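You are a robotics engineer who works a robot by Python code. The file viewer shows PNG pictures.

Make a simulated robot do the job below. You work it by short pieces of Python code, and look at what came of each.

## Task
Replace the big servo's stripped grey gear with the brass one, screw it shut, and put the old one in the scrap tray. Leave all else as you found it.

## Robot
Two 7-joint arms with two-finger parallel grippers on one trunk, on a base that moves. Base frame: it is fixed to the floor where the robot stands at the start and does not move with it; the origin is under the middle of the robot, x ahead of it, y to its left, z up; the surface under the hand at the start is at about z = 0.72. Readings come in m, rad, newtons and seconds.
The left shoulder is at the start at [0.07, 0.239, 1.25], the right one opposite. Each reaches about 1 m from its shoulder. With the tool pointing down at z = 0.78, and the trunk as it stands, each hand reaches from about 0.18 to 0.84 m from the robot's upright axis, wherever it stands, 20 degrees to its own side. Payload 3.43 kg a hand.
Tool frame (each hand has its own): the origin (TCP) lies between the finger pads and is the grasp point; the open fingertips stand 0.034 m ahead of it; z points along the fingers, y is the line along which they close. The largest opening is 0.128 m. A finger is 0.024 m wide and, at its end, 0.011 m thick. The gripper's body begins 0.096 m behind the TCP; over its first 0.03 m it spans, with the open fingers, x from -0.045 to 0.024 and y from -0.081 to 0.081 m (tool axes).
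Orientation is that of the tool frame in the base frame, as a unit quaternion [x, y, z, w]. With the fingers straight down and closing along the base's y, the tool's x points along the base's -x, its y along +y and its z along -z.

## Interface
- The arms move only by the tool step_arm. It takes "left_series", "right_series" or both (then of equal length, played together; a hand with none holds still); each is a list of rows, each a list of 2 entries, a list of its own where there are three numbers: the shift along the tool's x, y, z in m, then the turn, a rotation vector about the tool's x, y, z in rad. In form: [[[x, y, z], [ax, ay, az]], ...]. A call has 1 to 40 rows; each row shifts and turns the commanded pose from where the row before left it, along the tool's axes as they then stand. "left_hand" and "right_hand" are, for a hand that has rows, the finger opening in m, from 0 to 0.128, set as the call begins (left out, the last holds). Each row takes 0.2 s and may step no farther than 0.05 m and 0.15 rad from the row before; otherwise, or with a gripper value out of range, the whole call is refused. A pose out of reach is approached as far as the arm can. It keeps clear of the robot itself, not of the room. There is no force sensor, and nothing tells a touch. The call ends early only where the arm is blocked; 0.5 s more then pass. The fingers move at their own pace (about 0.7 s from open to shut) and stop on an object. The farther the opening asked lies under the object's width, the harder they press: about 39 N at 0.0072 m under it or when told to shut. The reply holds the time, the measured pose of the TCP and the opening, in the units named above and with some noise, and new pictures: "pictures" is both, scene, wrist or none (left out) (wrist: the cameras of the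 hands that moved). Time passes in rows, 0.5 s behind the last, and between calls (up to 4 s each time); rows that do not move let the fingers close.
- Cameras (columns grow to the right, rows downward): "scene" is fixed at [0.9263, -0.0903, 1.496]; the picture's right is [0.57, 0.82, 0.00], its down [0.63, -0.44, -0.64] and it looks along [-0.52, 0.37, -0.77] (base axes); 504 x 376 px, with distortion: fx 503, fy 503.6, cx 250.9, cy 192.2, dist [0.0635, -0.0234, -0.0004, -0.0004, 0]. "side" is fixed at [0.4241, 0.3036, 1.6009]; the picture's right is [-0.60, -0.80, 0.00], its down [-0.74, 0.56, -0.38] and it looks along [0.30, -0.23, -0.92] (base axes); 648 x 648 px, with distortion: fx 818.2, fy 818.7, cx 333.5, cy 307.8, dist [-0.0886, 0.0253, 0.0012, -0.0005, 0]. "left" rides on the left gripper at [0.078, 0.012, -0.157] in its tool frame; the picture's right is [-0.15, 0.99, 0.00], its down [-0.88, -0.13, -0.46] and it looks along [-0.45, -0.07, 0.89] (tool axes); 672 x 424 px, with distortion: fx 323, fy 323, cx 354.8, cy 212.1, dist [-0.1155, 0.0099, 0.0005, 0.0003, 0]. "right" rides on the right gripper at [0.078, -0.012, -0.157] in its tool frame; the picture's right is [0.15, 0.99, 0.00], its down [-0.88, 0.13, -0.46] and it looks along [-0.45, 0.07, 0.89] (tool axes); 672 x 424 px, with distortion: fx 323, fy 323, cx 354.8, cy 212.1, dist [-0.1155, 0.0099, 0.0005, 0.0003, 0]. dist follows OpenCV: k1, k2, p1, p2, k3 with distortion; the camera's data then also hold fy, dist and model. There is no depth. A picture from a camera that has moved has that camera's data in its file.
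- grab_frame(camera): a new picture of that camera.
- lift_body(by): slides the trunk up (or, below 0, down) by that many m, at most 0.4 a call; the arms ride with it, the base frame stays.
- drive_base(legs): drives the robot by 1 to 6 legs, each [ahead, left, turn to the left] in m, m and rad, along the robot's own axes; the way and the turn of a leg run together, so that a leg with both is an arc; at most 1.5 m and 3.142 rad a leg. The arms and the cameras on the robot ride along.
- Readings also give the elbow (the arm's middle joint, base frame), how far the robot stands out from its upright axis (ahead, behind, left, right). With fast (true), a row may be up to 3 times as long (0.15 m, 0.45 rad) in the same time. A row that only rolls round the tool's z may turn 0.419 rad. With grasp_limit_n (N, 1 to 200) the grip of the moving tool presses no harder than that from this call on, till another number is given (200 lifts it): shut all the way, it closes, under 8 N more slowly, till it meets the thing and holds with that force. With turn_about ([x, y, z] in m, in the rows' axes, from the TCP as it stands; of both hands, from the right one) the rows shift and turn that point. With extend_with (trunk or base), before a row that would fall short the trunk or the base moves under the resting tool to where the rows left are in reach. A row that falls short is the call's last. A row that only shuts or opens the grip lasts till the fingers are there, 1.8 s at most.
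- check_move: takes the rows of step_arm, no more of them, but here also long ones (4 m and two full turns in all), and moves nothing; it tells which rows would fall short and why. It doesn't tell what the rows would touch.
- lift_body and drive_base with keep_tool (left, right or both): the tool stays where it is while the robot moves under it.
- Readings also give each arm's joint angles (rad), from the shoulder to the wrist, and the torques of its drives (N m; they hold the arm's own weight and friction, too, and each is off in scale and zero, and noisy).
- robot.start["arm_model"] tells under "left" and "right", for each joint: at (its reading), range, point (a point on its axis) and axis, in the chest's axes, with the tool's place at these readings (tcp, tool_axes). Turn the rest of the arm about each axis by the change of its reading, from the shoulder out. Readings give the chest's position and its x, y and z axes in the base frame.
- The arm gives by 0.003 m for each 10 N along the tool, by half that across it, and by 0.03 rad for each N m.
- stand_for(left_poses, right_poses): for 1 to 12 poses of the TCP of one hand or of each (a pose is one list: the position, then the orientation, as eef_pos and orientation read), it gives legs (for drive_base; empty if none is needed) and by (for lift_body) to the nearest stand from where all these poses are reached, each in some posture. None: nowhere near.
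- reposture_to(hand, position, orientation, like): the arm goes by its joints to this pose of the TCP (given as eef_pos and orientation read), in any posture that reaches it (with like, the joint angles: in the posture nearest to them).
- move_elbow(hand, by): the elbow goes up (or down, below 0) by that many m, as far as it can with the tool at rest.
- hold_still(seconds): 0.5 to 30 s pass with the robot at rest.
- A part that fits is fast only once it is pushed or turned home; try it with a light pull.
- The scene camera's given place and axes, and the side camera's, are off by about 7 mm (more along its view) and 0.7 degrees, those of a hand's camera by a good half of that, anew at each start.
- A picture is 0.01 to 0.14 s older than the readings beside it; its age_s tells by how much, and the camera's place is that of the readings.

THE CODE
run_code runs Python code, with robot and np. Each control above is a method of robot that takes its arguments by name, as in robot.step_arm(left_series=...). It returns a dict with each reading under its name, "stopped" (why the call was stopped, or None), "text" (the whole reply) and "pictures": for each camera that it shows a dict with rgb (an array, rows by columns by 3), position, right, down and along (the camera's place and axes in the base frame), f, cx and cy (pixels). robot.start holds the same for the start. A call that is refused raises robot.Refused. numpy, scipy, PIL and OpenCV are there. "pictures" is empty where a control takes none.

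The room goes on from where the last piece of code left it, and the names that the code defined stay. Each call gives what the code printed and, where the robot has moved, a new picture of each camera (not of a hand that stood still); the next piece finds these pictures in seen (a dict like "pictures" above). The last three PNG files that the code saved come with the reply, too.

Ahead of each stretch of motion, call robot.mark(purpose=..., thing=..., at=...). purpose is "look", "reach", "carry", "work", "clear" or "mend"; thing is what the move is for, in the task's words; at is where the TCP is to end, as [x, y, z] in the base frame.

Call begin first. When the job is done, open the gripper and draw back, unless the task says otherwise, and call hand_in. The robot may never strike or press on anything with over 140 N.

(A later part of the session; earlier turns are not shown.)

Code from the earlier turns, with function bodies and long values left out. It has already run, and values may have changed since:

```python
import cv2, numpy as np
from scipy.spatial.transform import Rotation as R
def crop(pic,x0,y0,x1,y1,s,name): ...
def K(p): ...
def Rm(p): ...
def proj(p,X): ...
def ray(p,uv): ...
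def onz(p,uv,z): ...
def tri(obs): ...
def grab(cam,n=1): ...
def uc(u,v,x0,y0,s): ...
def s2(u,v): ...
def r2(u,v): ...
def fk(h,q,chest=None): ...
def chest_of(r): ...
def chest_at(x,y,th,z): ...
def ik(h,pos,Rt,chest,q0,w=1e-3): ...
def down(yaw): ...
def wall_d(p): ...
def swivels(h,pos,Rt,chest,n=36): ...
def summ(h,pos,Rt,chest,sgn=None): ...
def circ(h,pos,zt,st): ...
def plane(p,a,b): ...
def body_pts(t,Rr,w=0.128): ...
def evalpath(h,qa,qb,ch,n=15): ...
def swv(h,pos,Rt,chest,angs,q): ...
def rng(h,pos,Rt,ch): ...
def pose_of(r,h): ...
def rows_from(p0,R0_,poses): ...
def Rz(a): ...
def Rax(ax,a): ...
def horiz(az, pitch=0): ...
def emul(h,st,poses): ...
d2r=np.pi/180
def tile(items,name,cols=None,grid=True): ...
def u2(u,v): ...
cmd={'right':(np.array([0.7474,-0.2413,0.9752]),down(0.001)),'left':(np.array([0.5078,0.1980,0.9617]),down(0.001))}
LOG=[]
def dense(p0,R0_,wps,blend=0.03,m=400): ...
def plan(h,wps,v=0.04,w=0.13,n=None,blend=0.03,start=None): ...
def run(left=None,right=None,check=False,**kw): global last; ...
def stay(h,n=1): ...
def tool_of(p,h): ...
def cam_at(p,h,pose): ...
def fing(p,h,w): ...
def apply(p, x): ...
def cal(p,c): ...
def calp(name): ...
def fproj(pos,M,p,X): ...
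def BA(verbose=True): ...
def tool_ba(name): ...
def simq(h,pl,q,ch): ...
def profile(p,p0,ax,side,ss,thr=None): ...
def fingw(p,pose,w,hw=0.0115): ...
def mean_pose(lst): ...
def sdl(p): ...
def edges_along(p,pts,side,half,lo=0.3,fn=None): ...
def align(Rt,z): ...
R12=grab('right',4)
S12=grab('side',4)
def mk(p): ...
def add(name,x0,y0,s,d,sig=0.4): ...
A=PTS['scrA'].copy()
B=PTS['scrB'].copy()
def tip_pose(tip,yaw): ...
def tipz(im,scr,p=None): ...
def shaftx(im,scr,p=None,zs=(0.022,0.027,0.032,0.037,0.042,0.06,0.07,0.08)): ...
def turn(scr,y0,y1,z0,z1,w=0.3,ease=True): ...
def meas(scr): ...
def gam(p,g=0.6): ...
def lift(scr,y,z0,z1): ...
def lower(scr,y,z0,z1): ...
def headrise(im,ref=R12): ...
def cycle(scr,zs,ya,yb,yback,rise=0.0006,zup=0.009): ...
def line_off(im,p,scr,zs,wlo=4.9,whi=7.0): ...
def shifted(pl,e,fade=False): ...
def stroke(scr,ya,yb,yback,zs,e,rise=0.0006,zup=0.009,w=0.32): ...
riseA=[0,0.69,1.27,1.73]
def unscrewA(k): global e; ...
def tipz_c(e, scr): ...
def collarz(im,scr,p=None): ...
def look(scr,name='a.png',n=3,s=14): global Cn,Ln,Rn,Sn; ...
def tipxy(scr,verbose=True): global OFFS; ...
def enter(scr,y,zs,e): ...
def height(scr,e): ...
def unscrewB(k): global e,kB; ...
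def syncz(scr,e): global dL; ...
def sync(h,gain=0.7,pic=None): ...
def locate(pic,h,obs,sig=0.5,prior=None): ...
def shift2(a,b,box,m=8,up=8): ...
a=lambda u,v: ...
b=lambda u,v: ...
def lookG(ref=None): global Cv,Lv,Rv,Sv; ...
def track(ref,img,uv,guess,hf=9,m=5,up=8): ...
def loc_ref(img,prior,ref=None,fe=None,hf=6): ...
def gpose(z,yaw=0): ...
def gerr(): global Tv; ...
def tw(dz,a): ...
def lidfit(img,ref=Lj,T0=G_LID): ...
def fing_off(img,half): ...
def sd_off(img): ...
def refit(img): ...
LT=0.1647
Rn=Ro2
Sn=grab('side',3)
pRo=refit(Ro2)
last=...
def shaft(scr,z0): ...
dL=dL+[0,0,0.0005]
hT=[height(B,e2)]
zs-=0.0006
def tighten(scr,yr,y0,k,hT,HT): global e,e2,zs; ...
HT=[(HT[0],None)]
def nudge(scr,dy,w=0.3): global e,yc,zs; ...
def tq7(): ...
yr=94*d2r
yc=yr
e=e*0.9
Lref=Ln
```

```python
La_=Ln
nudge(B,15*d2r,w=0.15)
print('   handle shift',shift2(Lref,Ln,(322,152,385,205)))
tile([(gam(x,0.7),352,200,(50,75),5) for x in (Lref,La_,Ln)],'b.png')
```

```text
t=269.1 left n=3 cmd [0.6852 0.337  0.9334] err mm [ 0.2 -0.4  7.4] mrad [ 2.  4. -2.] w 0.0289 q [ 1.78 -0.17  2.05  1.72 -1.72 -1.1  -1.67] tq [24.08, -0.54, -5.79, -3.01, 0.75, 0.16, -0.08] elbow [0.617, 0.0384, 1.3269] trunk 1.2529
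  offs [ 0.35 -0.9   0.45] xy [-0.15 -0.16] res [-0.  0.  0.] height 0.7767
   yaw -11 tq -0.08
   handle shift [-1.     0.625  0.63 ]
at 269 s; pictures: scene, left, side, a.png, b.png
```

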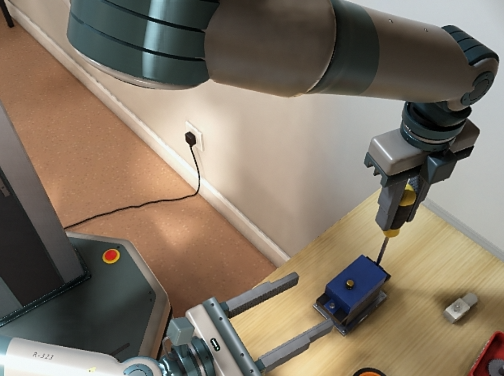

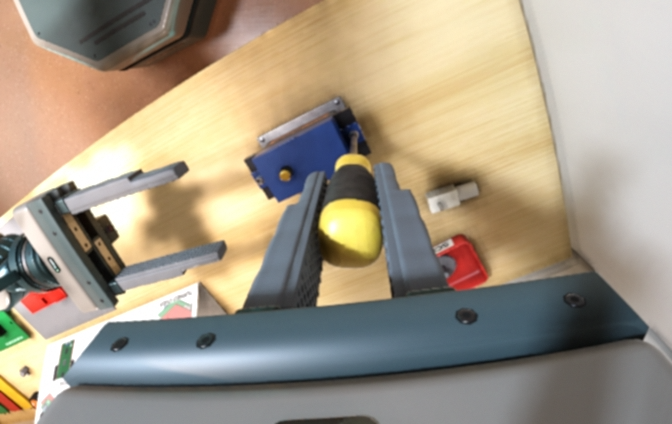

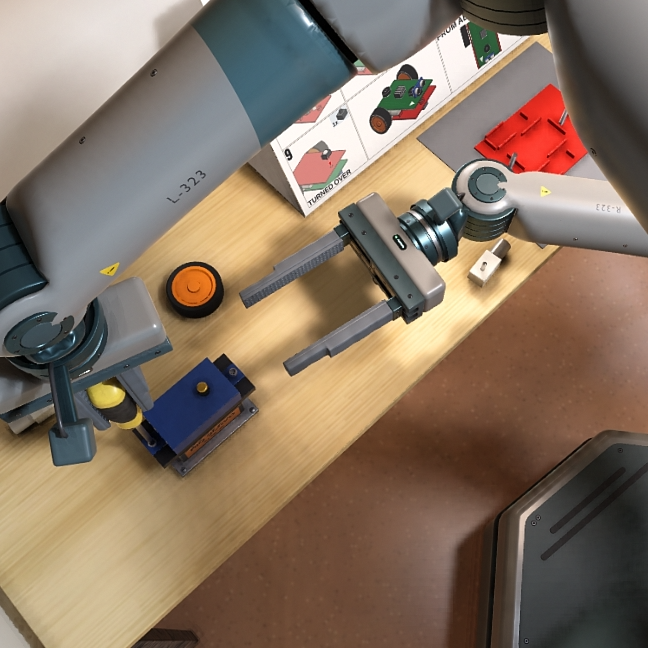

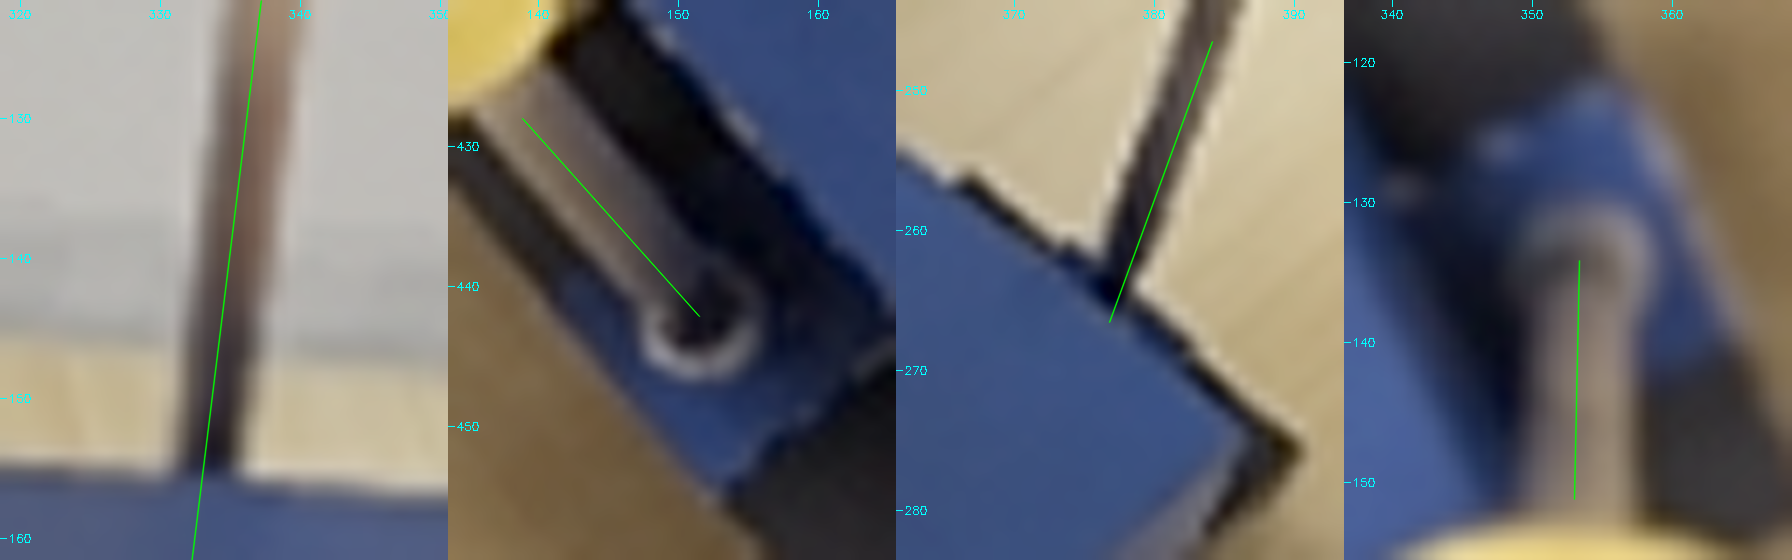

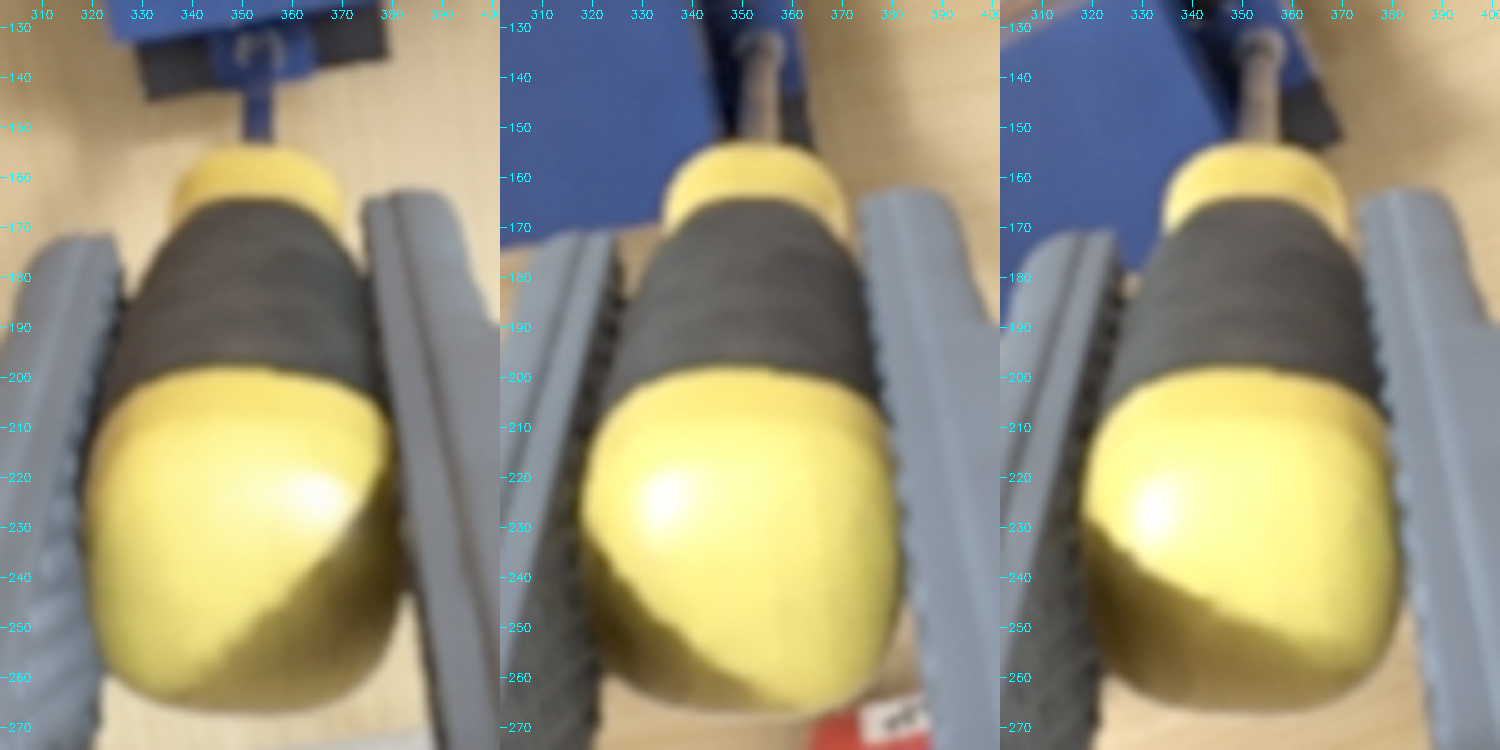

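```python
print(riseA)
def tqavg(n=5):
    global last
    v=[];y=[]
    for i in range(n):
        r=robot.hold_still(seconds=0.5); last=r; v.append(r['left_joint torques'][6]); y.append(R.from_matrix(pose_of(r,'left')[1]@cmd['left'][1].T).as_rotvec()[2]*1000)
    print('  tq7',v,round(np.mean(v),3),'yaw err',np.round(np.mean(y),1)); return np.mean(v)
tqavg(4)
free=[r_['left_joint torques'][6] for h_,c_,r_ in LOG if h_=='left' and r_['time']<264.5]; print(np.mean(free),np.std(free),len(free))
```

```text
[0, 0.69, 1.27, 1.73, 2.19, 2.65, 2.88, 2.76]
  tq7 [-0.11, 0.01, -0.03, -0.05] -0.045 yaw err -4.4
-0.010543478260869566 0.051125679126663645 92
at 271 s; pictures: scene, side
```

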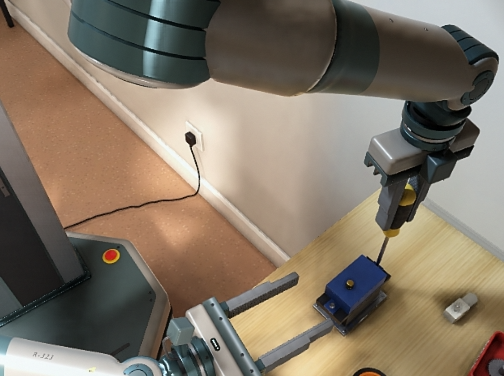

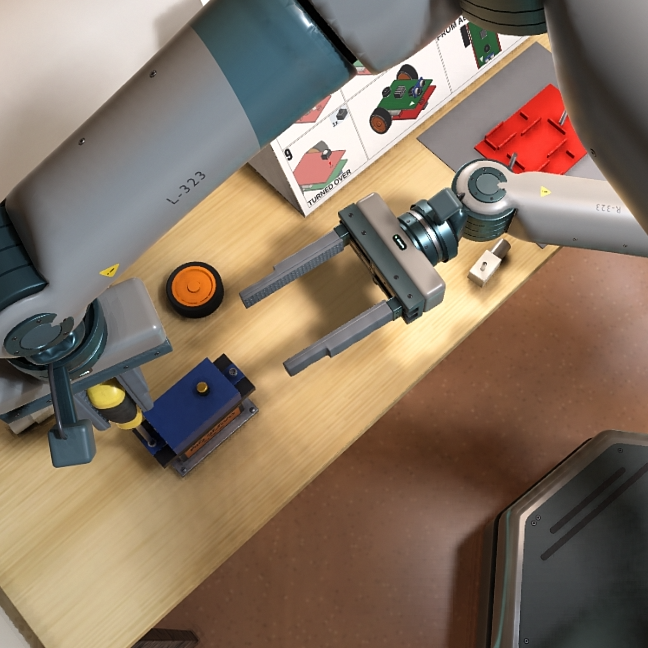

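```python
Rp0=grab('right',6)
for i in range(2):
    nudge(B,36*d2r,w=0.2)
    if abs(tq7())>0.2 or last['left_width']>0.0292: break
Rp1=grab('right',6)
cB=proj(pRo,B+[0,0,0.1015])[0]; print(cB)
u0,v0=int(cB[0]),int(cB[1])
print('collar',shift2(Rp0,Rp1,(u0-14,v0-8,u0+14,v0+8),m=3,up=16),'lid',shift2(Rp0,Rp1,(300,150,330,200),m=3,up=16))
tile([(x,u0,v0,(25,25),12) for x in (Rp0,Rp1)],'b.png')
```

```text
t=272.6 left n=5 cmd [0.6852 0.3369 0.9333] err mm [-0.6  0.5  6.5] mrad [-1.  3.  1.] w 0.0289 q [ 1.8  -0.15  2.09  1.72 -1.75 -1.07 -2.28] tq [23.08, -1.42, -4.81, -3.3, 0.99, 0.16, 0.01] elbow [0.6175, 0.0435, 1.3337] trunk 1.2516
  offs [ 0.35 -0.8   0.3 ] xy [-0.14  0.  ] res [-0.  0.  0.] height 0.7769
   yaw -47 tq 0.01
t=274.0 left n=5 cmd [0.6852 0.3368 0.9332] err mm [-0.4  0.5  6.4] mrad [-0.  3.  2.] w 0.0289 q [ 1.84 -0.13  2.14  1.72 -1.79 -1.02 -2.89] tq [23.14, -1.59, -5.28, -3.02, 0.6, 0.04, -0.26] elbow [0.6183, 0.0521, 1.3497] trunk 1.2512
  offs [ 0.3  -0.8   0.35] xy [-0.17 -0.01] res [-0.   0.1  0.1] height 0.7769
   yaw -83 tq -0.26
[343.3558  72.4792]
collar [ 0.1875 -0.3125  0.98  ] lid [-0.125 -0.125  1.   ]
at 274 s; pictures: scene, left, side, a.png, b.png
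```

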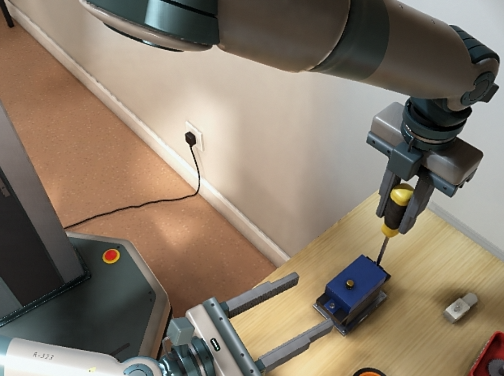

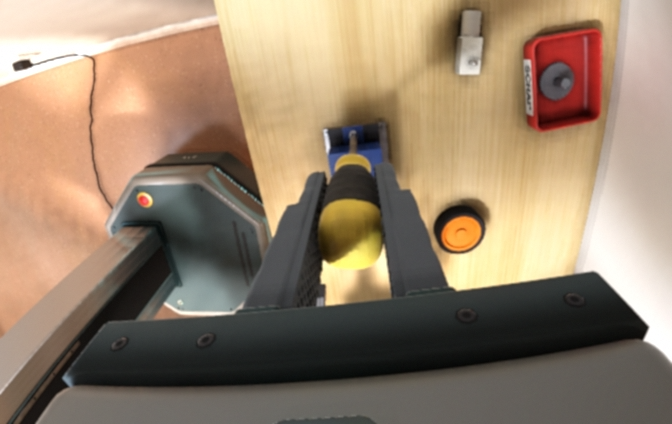

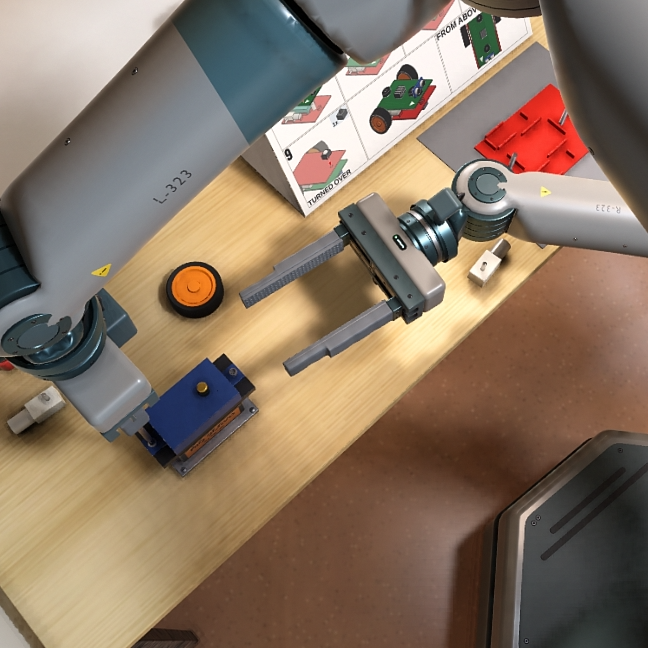

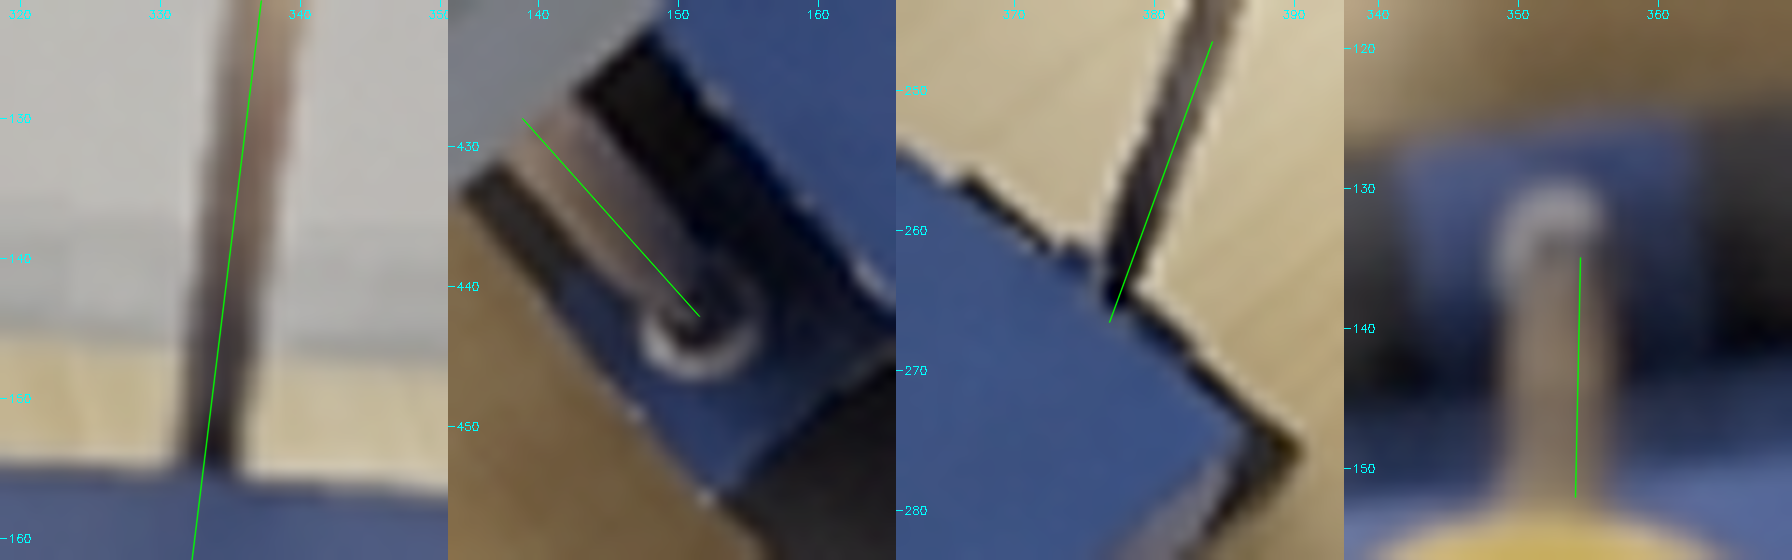

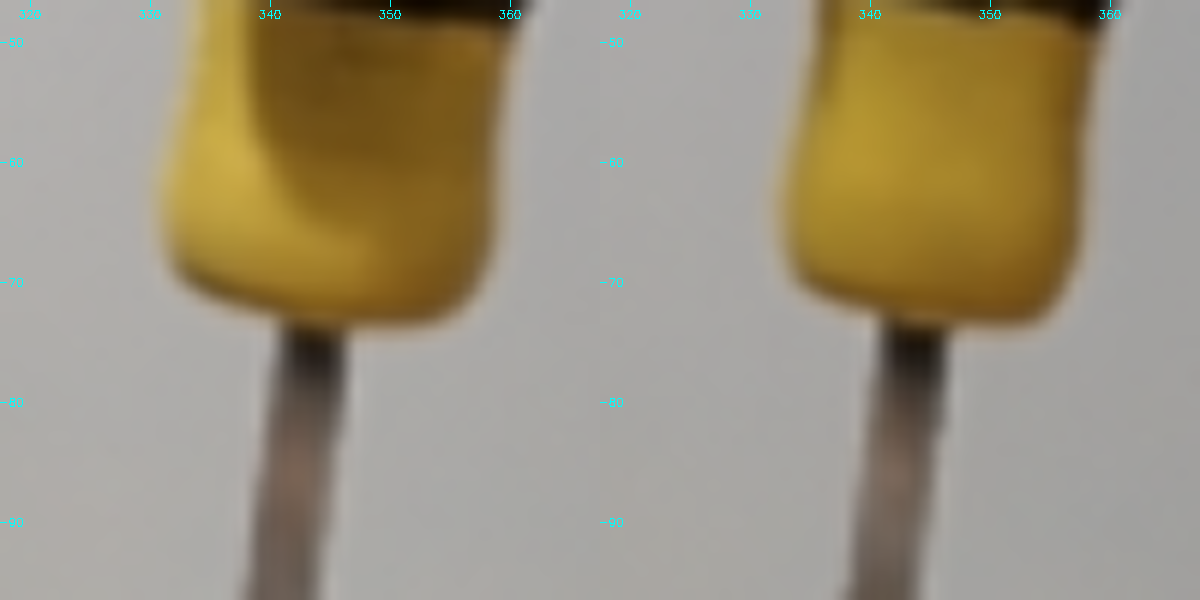

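```python
Y1A=229*d2r; Y0A=-90*d2r; YRA=184*d2r
print(dL)
c=cmd['left']
robot.mark(purpose='reach',thing='near lid screw',at=[float(x) for x in tip_pose(A+[0,0,-0.001]-dL,Y1A)[0]])
ya=yc+3*d2r
p1=[tip_pose(B+[0,0,zs+0.006]-dL,ya),tip_pose(B+[0,0,zs+0.016]-dL,ya)]
p2=plan('left',[tip_pose(B+[0,-0.003,0.046]-dL,ya+0.3),tip_pose(A+[0,0.003,0.046]-dL,ya+1.15),tip_pose(A+[0,0,0.0115]-dL,ya+1.6)],v=0.025,w=0.135,blend=0.012,start=p1[-1])
p3=turn(A,ya+1.6,Y1A,0.0115,0.0115,w=0.41)
pl=p1+p2+p3
print(np.round([np.r_[p-[0,0,LT]+dL] for p,_ in p1+p2],3),len(pl)); print(run(left=pl,check=True))
```

```text
[-0.0005  0.      0.0023]
[[0.685 0.337 0.777]
 [0.685 0.337 0.787]
 [0.685 0.336 0.793]
 [0.685 0.335 0.805]
 [0.685 0.333 0.82 ]
 [0.686 0.319 0.822]
 [0.688 0.303 0.822]
 [0.69  0.286 0.822]
 [0.692 0.27  0.822]
 [0.693 0.254 0.822]
 [0.695 0.238 0.822]
 [0.696 0.23  0.817]
 [0.696 0.229 0.806]
 [0.696 0.228 0.796]
 [0.696 0.227 0.79 ]
 [0.696 0.227 0.787]] 27
every row is in reach
at 274 s; pictures: scene, side
```

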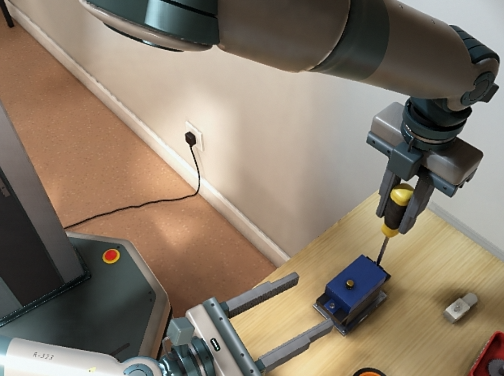

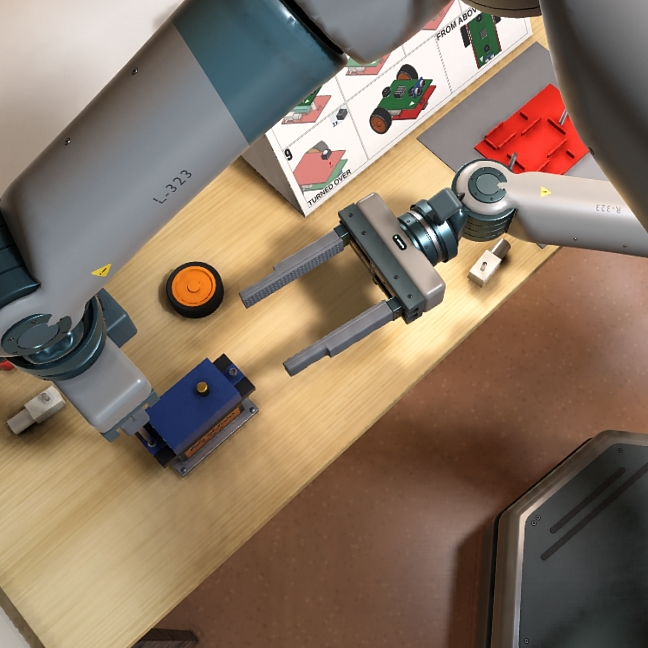

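```python
run(left=pl); yc=Y1A
look(A); pRo=refit(Rn); e=tipxy(A); syncz(A,e); print(headrise(Rn),dL)
```

```text
t=279.9 left n=27 cmd [0.6965 0.2271 0.9496] err mm [ 0.2 -0.4  4. ] mrad [-4. -2. -8.] w 0.0289 q [ 1.81 -0.41  2.07  1.85 -1.68 -1.13  2.63] tq [25.15, 0.73, -9.22, -2.05, 0.4, -0.07, 0.02] elbow [0.5939, -0.0663, 1.3329] trunk 1.2503
9 [-1.1  2.   0.9 10.6  2.1  0. ] rms 0.4
  offs [ 1.15 -0.4   1.1 ] xy [ 0.54 -1.55] res [ 0.1 -0.2 -0.2] height 0.7882
  z drift -1.7
(3.22, (1.375, -2.0, 0.65), (0.625, 1.5, 0.91)) [-0.0005  0.      0.0006]
at 280 s; pictures: scene, left, side, a.png
```

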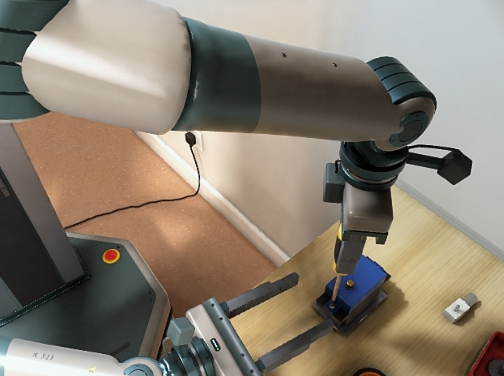

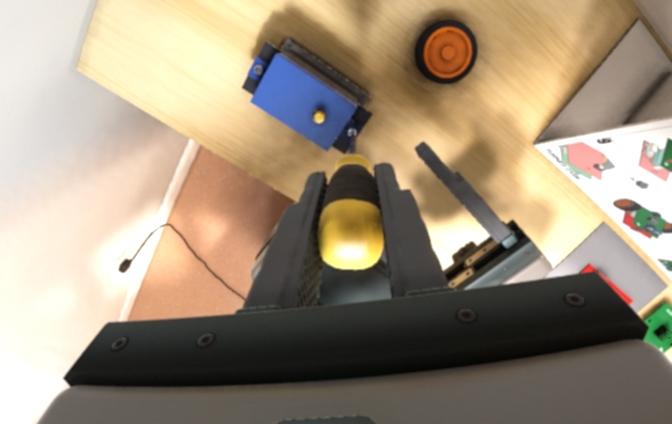

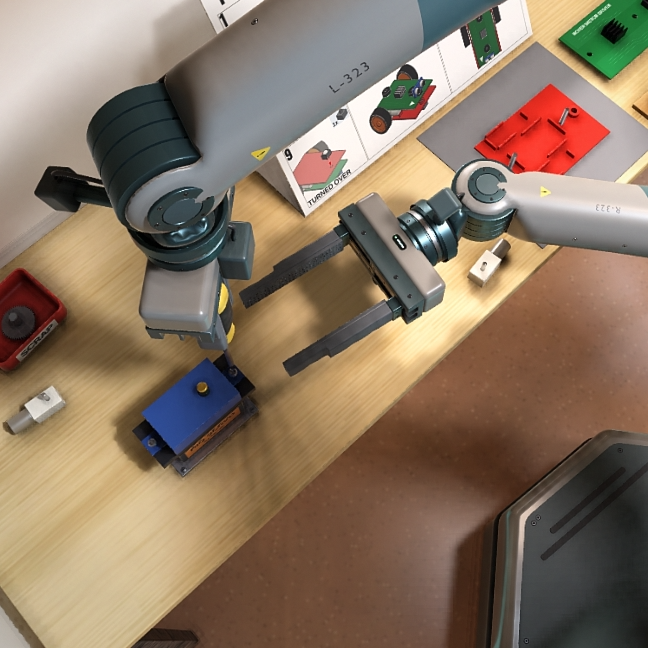

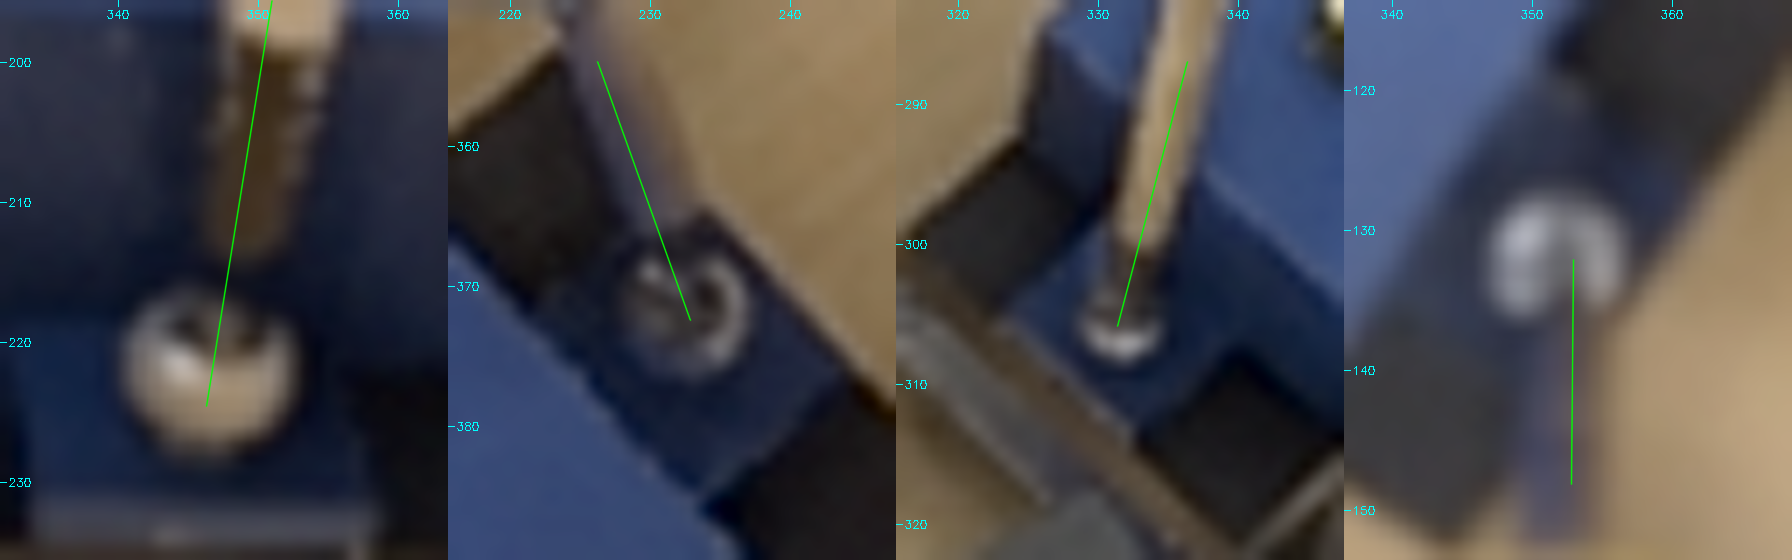

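```python
zs=-0.0018; e=e*0.9
e2=enter(A,Y1A,zs,e); hTA=[height(A,e2)]; print(hTA); HTA=[(Sn,Rn)]
```

```text
t=280.9 left n=4 cmd [0.696  0.2285 0.938 ] err mm [ 0.2 -0.3  6.1] mrad [ -4.   0. -10.] w 0.0289 q [ 1.79 -0.41  2.08  1.84 -1.67 -1.12  2.62] tq [23.5, 0.06, -7.88, -1.79, 0.36, -0.03, 0.0] elbow [0.5959, -0.0661, 1.3252] trunk 1.2504
  offs [ 0.6  0.2 -0.4] xy [0.19 0.04] res [ 0.1 -0.2 -0.3] height 0.7785
[np.float64(0.7785269188423624)]
at 281 s; pictures: scene, left, side, seat.png
```

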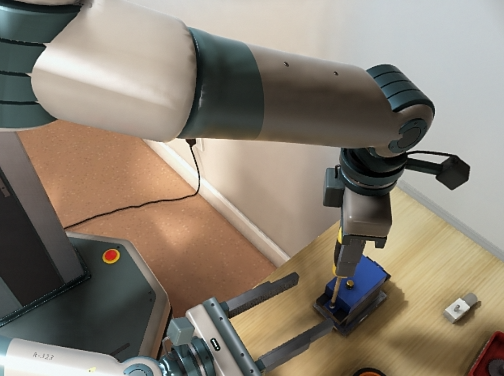

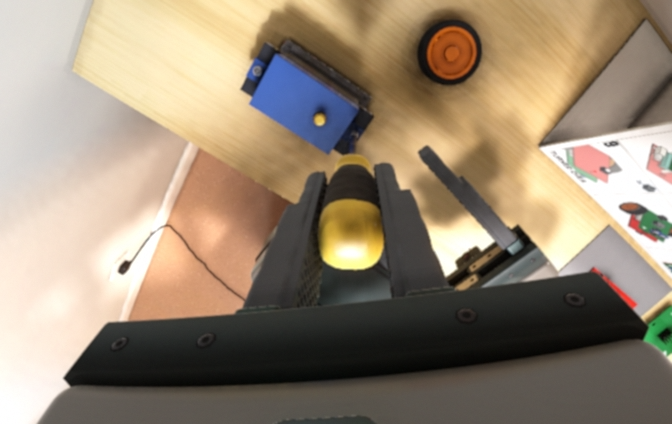

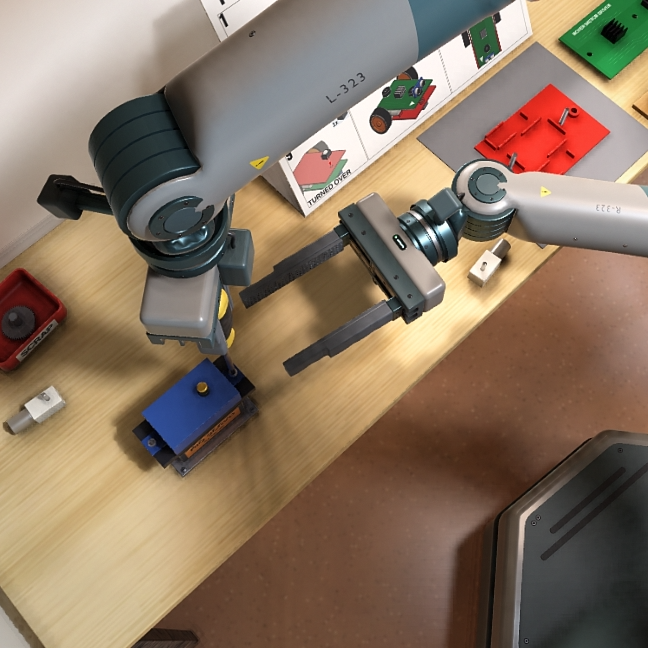

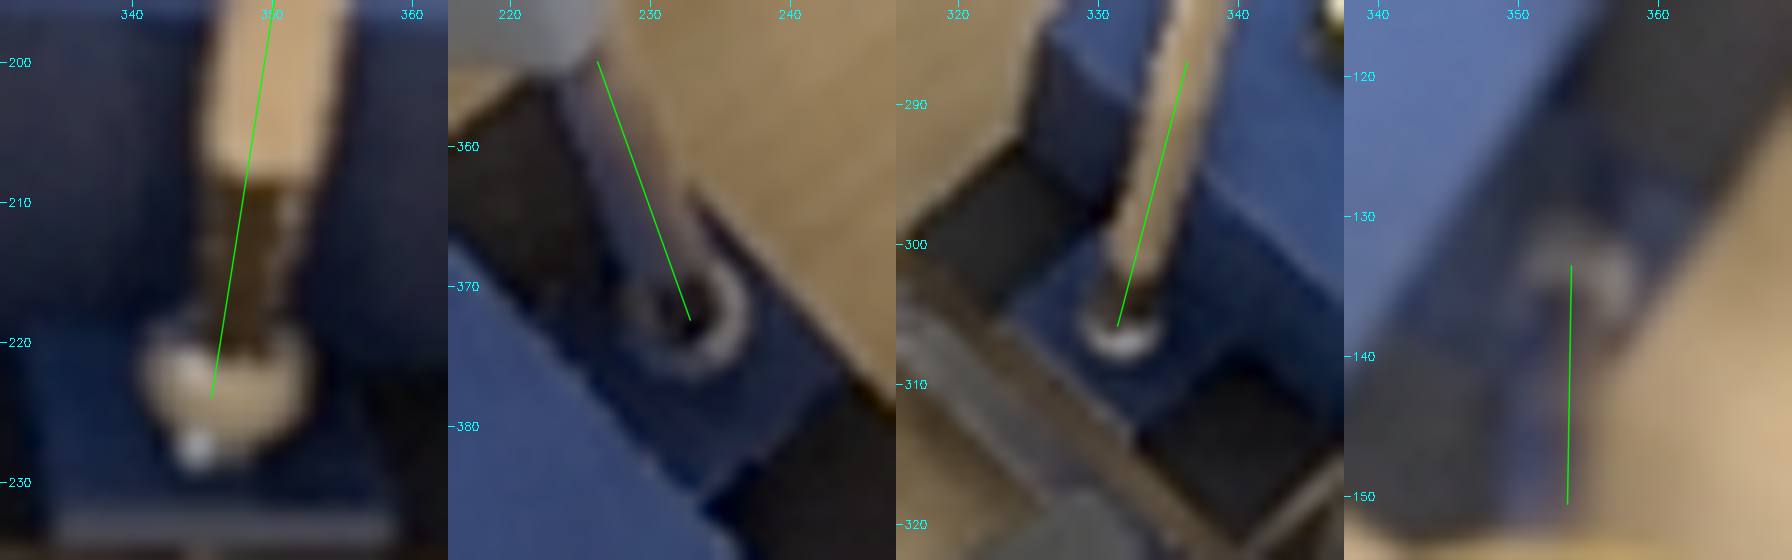

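```python
Y0A=-97*d2r; YRA=177*d2r
robot.mark(purpose='work',thing='near lid screw',at=[float(x) for x in tip_pose(A+[0,0,-0.0048]-dL,YRA)[0]])
zs=-0.0024
e=stroke(A,Y1A,Y0A,YRA,zs,e,rise=-0.0006,zup=0.0115); zs-=0.0006; HTA.append((Sn,Rn)); print(headrise(Rn))
syncz(A,e); e=e*0.9
if np.linalg.norm(e)<0.003:
    e2=enter(A,YRA,zs,e); hTA.append(height(A,e2)); print(np.round(hTA,4))
```

```text
t=288.5 left n=35 cmd [0.6965 0.2271 0.9483] err mm [ 0.1 -0.1  3.4] mrad [  2.  -0. -12.] w 0.0289 q [ 1.82 -0.41  2.09  1.85 -1.69 -1.11  1.73] tq [25.45, -0.84, -9.45, -2.82, 0.1, -0.07, 0.08] elbow [0.5931, -0.0628, 1.3361] trunk 1.25
  offs [ 1.15 -0.45  1.15] xy [ 0.53 -1.61] res [ 0.1 -0.2 -0.3] height 0.787
(2.76, (1.375, -1.5, 0.74), (0.625, 1.5, 0.91))
  z drift 0.1
t=289.5 left n=4 cmd [0.696  0.2286 0.9367] err mm [-0.8 -2.2  6.7] mrad [ 2.  2. -4.] w 0.0289 q [ 1.8  -0.41  2.09  1.84 -1.68 -1.1   1.73] tq [24.38, -0.43, -7.33, -1.85, 0.31, -0.27, -0.01] elbow [0.5952, -0.0602, 1.3299] trunk 1.2501
  offs [ 0.7  -0.05  0.05] xy [ 0.22 -0.44] res [ 0.1 -0.2 -0.3] height 0.7776
[0.7785 0.7776]
at 290 s; pictures: scene, left, side, a.png, seat.png
```

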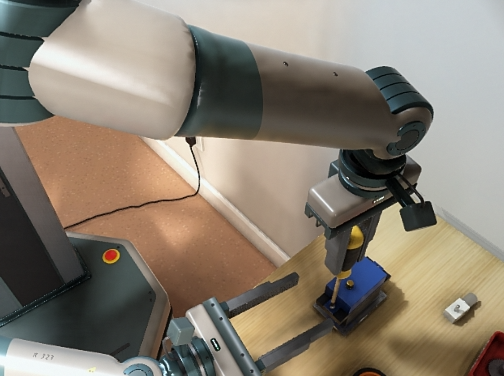

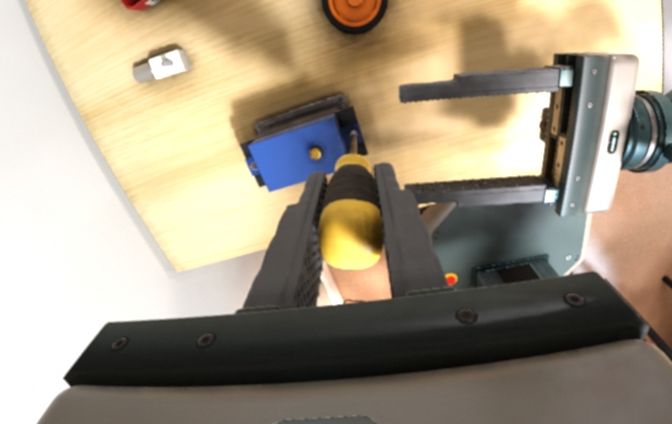

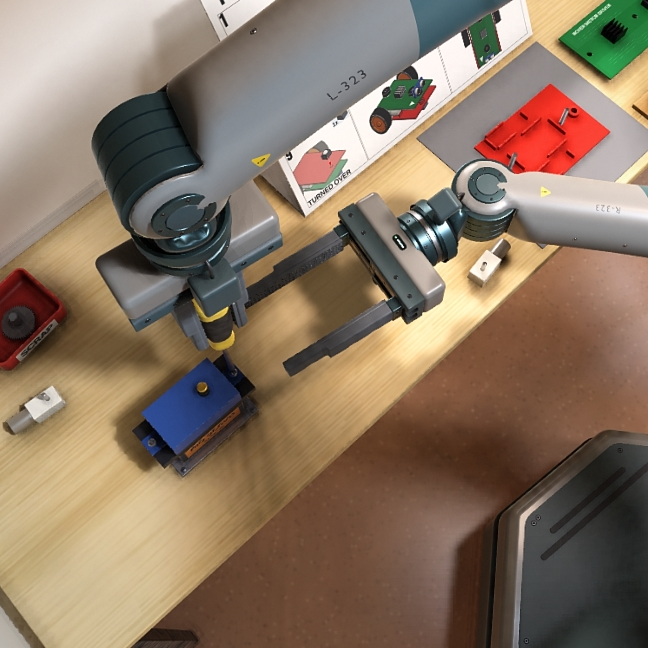

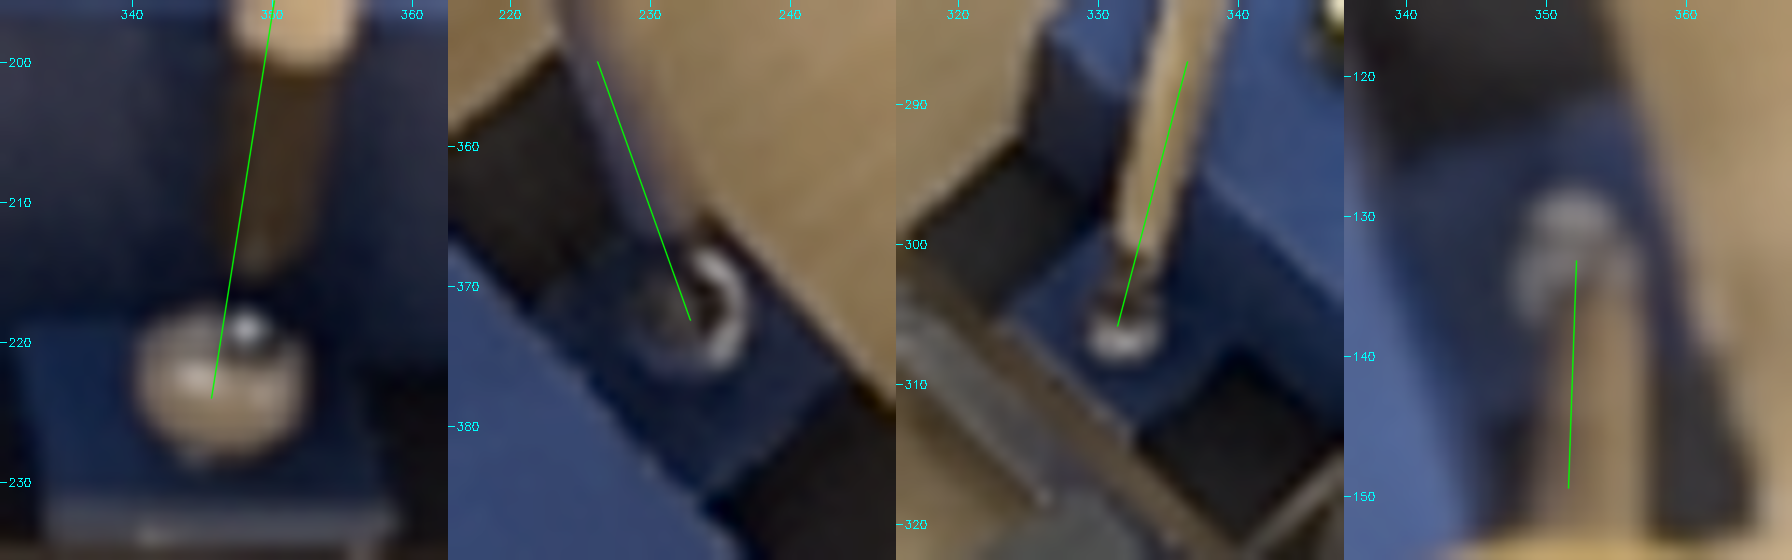

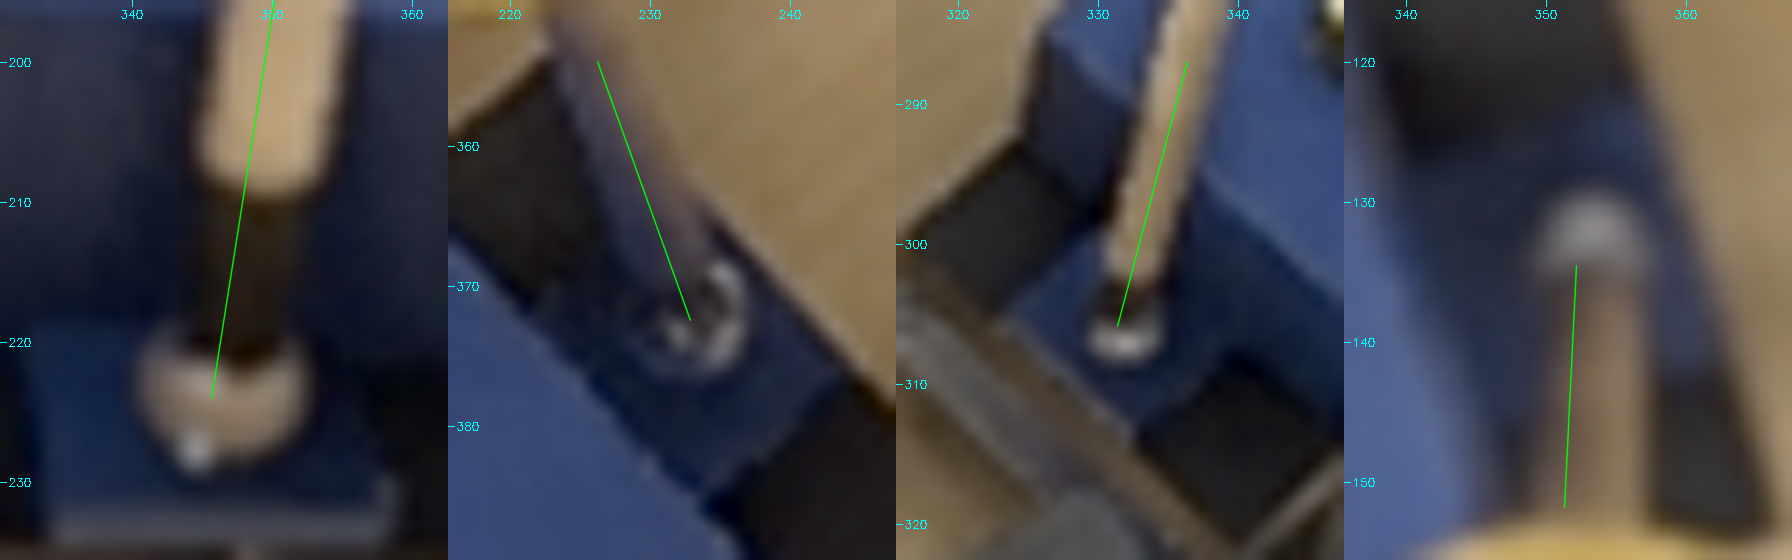

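```python
RsA=[Rn]
for i in range(3):
    ok=tighten(A,YRA,Y0A,1,hTA,HTA); RsA.append(Rn); print(headrise(HTA[-1][1]))
    if not ok: break
tile([(gam(R12,0.7),345,222,(16,16),12)]+[(gam(x[1],0.7),346,224,(16,16),12) for x in HTA],'heads.png',3)
```

```text
t=296.5 left n=32 cmd [0.6965 0.2271 0.9476] err mm [ 0.7 -2.5  5.1] mrad [  2.   2. -12.] w 0.0289 q [ 1.82 -0.42  2.07  1.85 -1.69 -1.12  1.73] tq [26.52, 1.01, -8.75, -2.43, 0.15, -0.12, -0.02] elbow [0.5923, -0.0704, 1.3312] trunk 1.2486
  offs [ 1.4  -0.45  1.4 ] xy [ 0.74 -1.92] res [ 0.1 -0.2 -0.2] height 0.7876
  z drift 1.2
t=297.7 left n=4 cmd [0.6958 0.2289 0.9349] err mm [-0.1 -1.4  6.8] mrad [  4.  -0. -14.] w 0.0289 q [ 1.8  -0.41  2.09  1.84 -1.67 -1.1   1.71] tq [24.58, 0.49, -7.1, -1.9, 0.27, -0.03, -0.15] elbow [0.5971, -0.0638, 1.3304] trunk 1.2508
  offs [ 1.    0.15 -0.35] xy [ 0.51 -0.28] res [ 0.1 -0.3 -0.5] height 0.7769
[0.7785 0.7776 0.7769]
(1.61, (1.5, -0.25, 0.74), (0.625, 1.5, 0.9))
t=304.8 left n=32 cmd [0.6965 0.2271 0.9459] err mm [ 0.5 -1.2  5.6] mrad [ -2.  -4. -12.] w 0.0289 q [ 1.82 -0.41  2.09  1.85 -1.69 -1.12  1.72] tq [25.53, -0.46, -9.07, -2.05, 0.18, -0.25, 0.04] elbow [0.5932, -0.0653, 1.3341] trunk 1.2483
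  offs [ 1.95 -0.3   1.65] xy [ 1.24 -2.34] res [ 0.1 -0.2 -0.3] height 0.7868
  z drift 1.0
t=306.0 left n=4 cmd [0.6953 0.2292 0.9334] err mm [-0.5 -0.7  8.3] mrad [ -2.  -2. -12.] w 0.0289 q [ 1.8  -0.4   2.09  1.84 -1.67 -1.11  1.71] tq [23.63, 0.16, -7.41, -2.08, 0.3, 0.04, -0.11] elbow [0.5968, -0.0631, 1.3275] trunk 1.2485
  offs [ 0.55  0.1  -0.45] xy [0.12 0.04] res [ 0.1 -0.3 -0.4] height 0.7764
[0.7785 0.7776 0.7769 0.7764]
(1.5, (1.375, -0.125, 0.78), (0.75, 1.5, 0.91))
t=313.0 left n=32 cmd [0.6965 0.2271 0.9444] err mm [ 0.8 -2.3  5.6] mrad [  2.  -4. -12.] w 0.0289 q [ 1.81 -0.41  2.08  1.85 -1.68 -1.12  1.72] tq [26.06, 0.99, -8.81, -1.86, 0.08, -0.08, 0.0] elbow [0.5927, -0.0675, 1.3311] trunk 1.2502
  offs [2.2  0.35 1.  ] xy [ 1.58 -1.73] res [ 0.1 -0.2 -0.2] height 0.7853
  z drift -0.0
t=314.1 left n=4 cmd [0.695  0.2287 0.9329] err mm [ 0.4 -1.2  7.9] mrad [ -4.  -2. -14.] w 0.0289 q [ 1.8  -0.4   2.09  1.84 -1.66 -1.11  1.71] tq [23.68, 0.56, -7.72, -1.78, 0.24, 0.09, -0.03] elbow [0.5948, -0.0618, 1.3282] trunk 1.2503
  offs [ 0.35  0.05 -0.35] xy [-0.05  0.08] res [ 0.1 -0.2 -0.3] height 0.7758
[0.7785 0.7776 0.7769 0.7764 0.7758]
(1.04, (1.375, 0.375, 0.65), (0.75, 1.5, 0.91))
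at 314 s; pictures: scene, side, a.png, seat.png, heads.png
```

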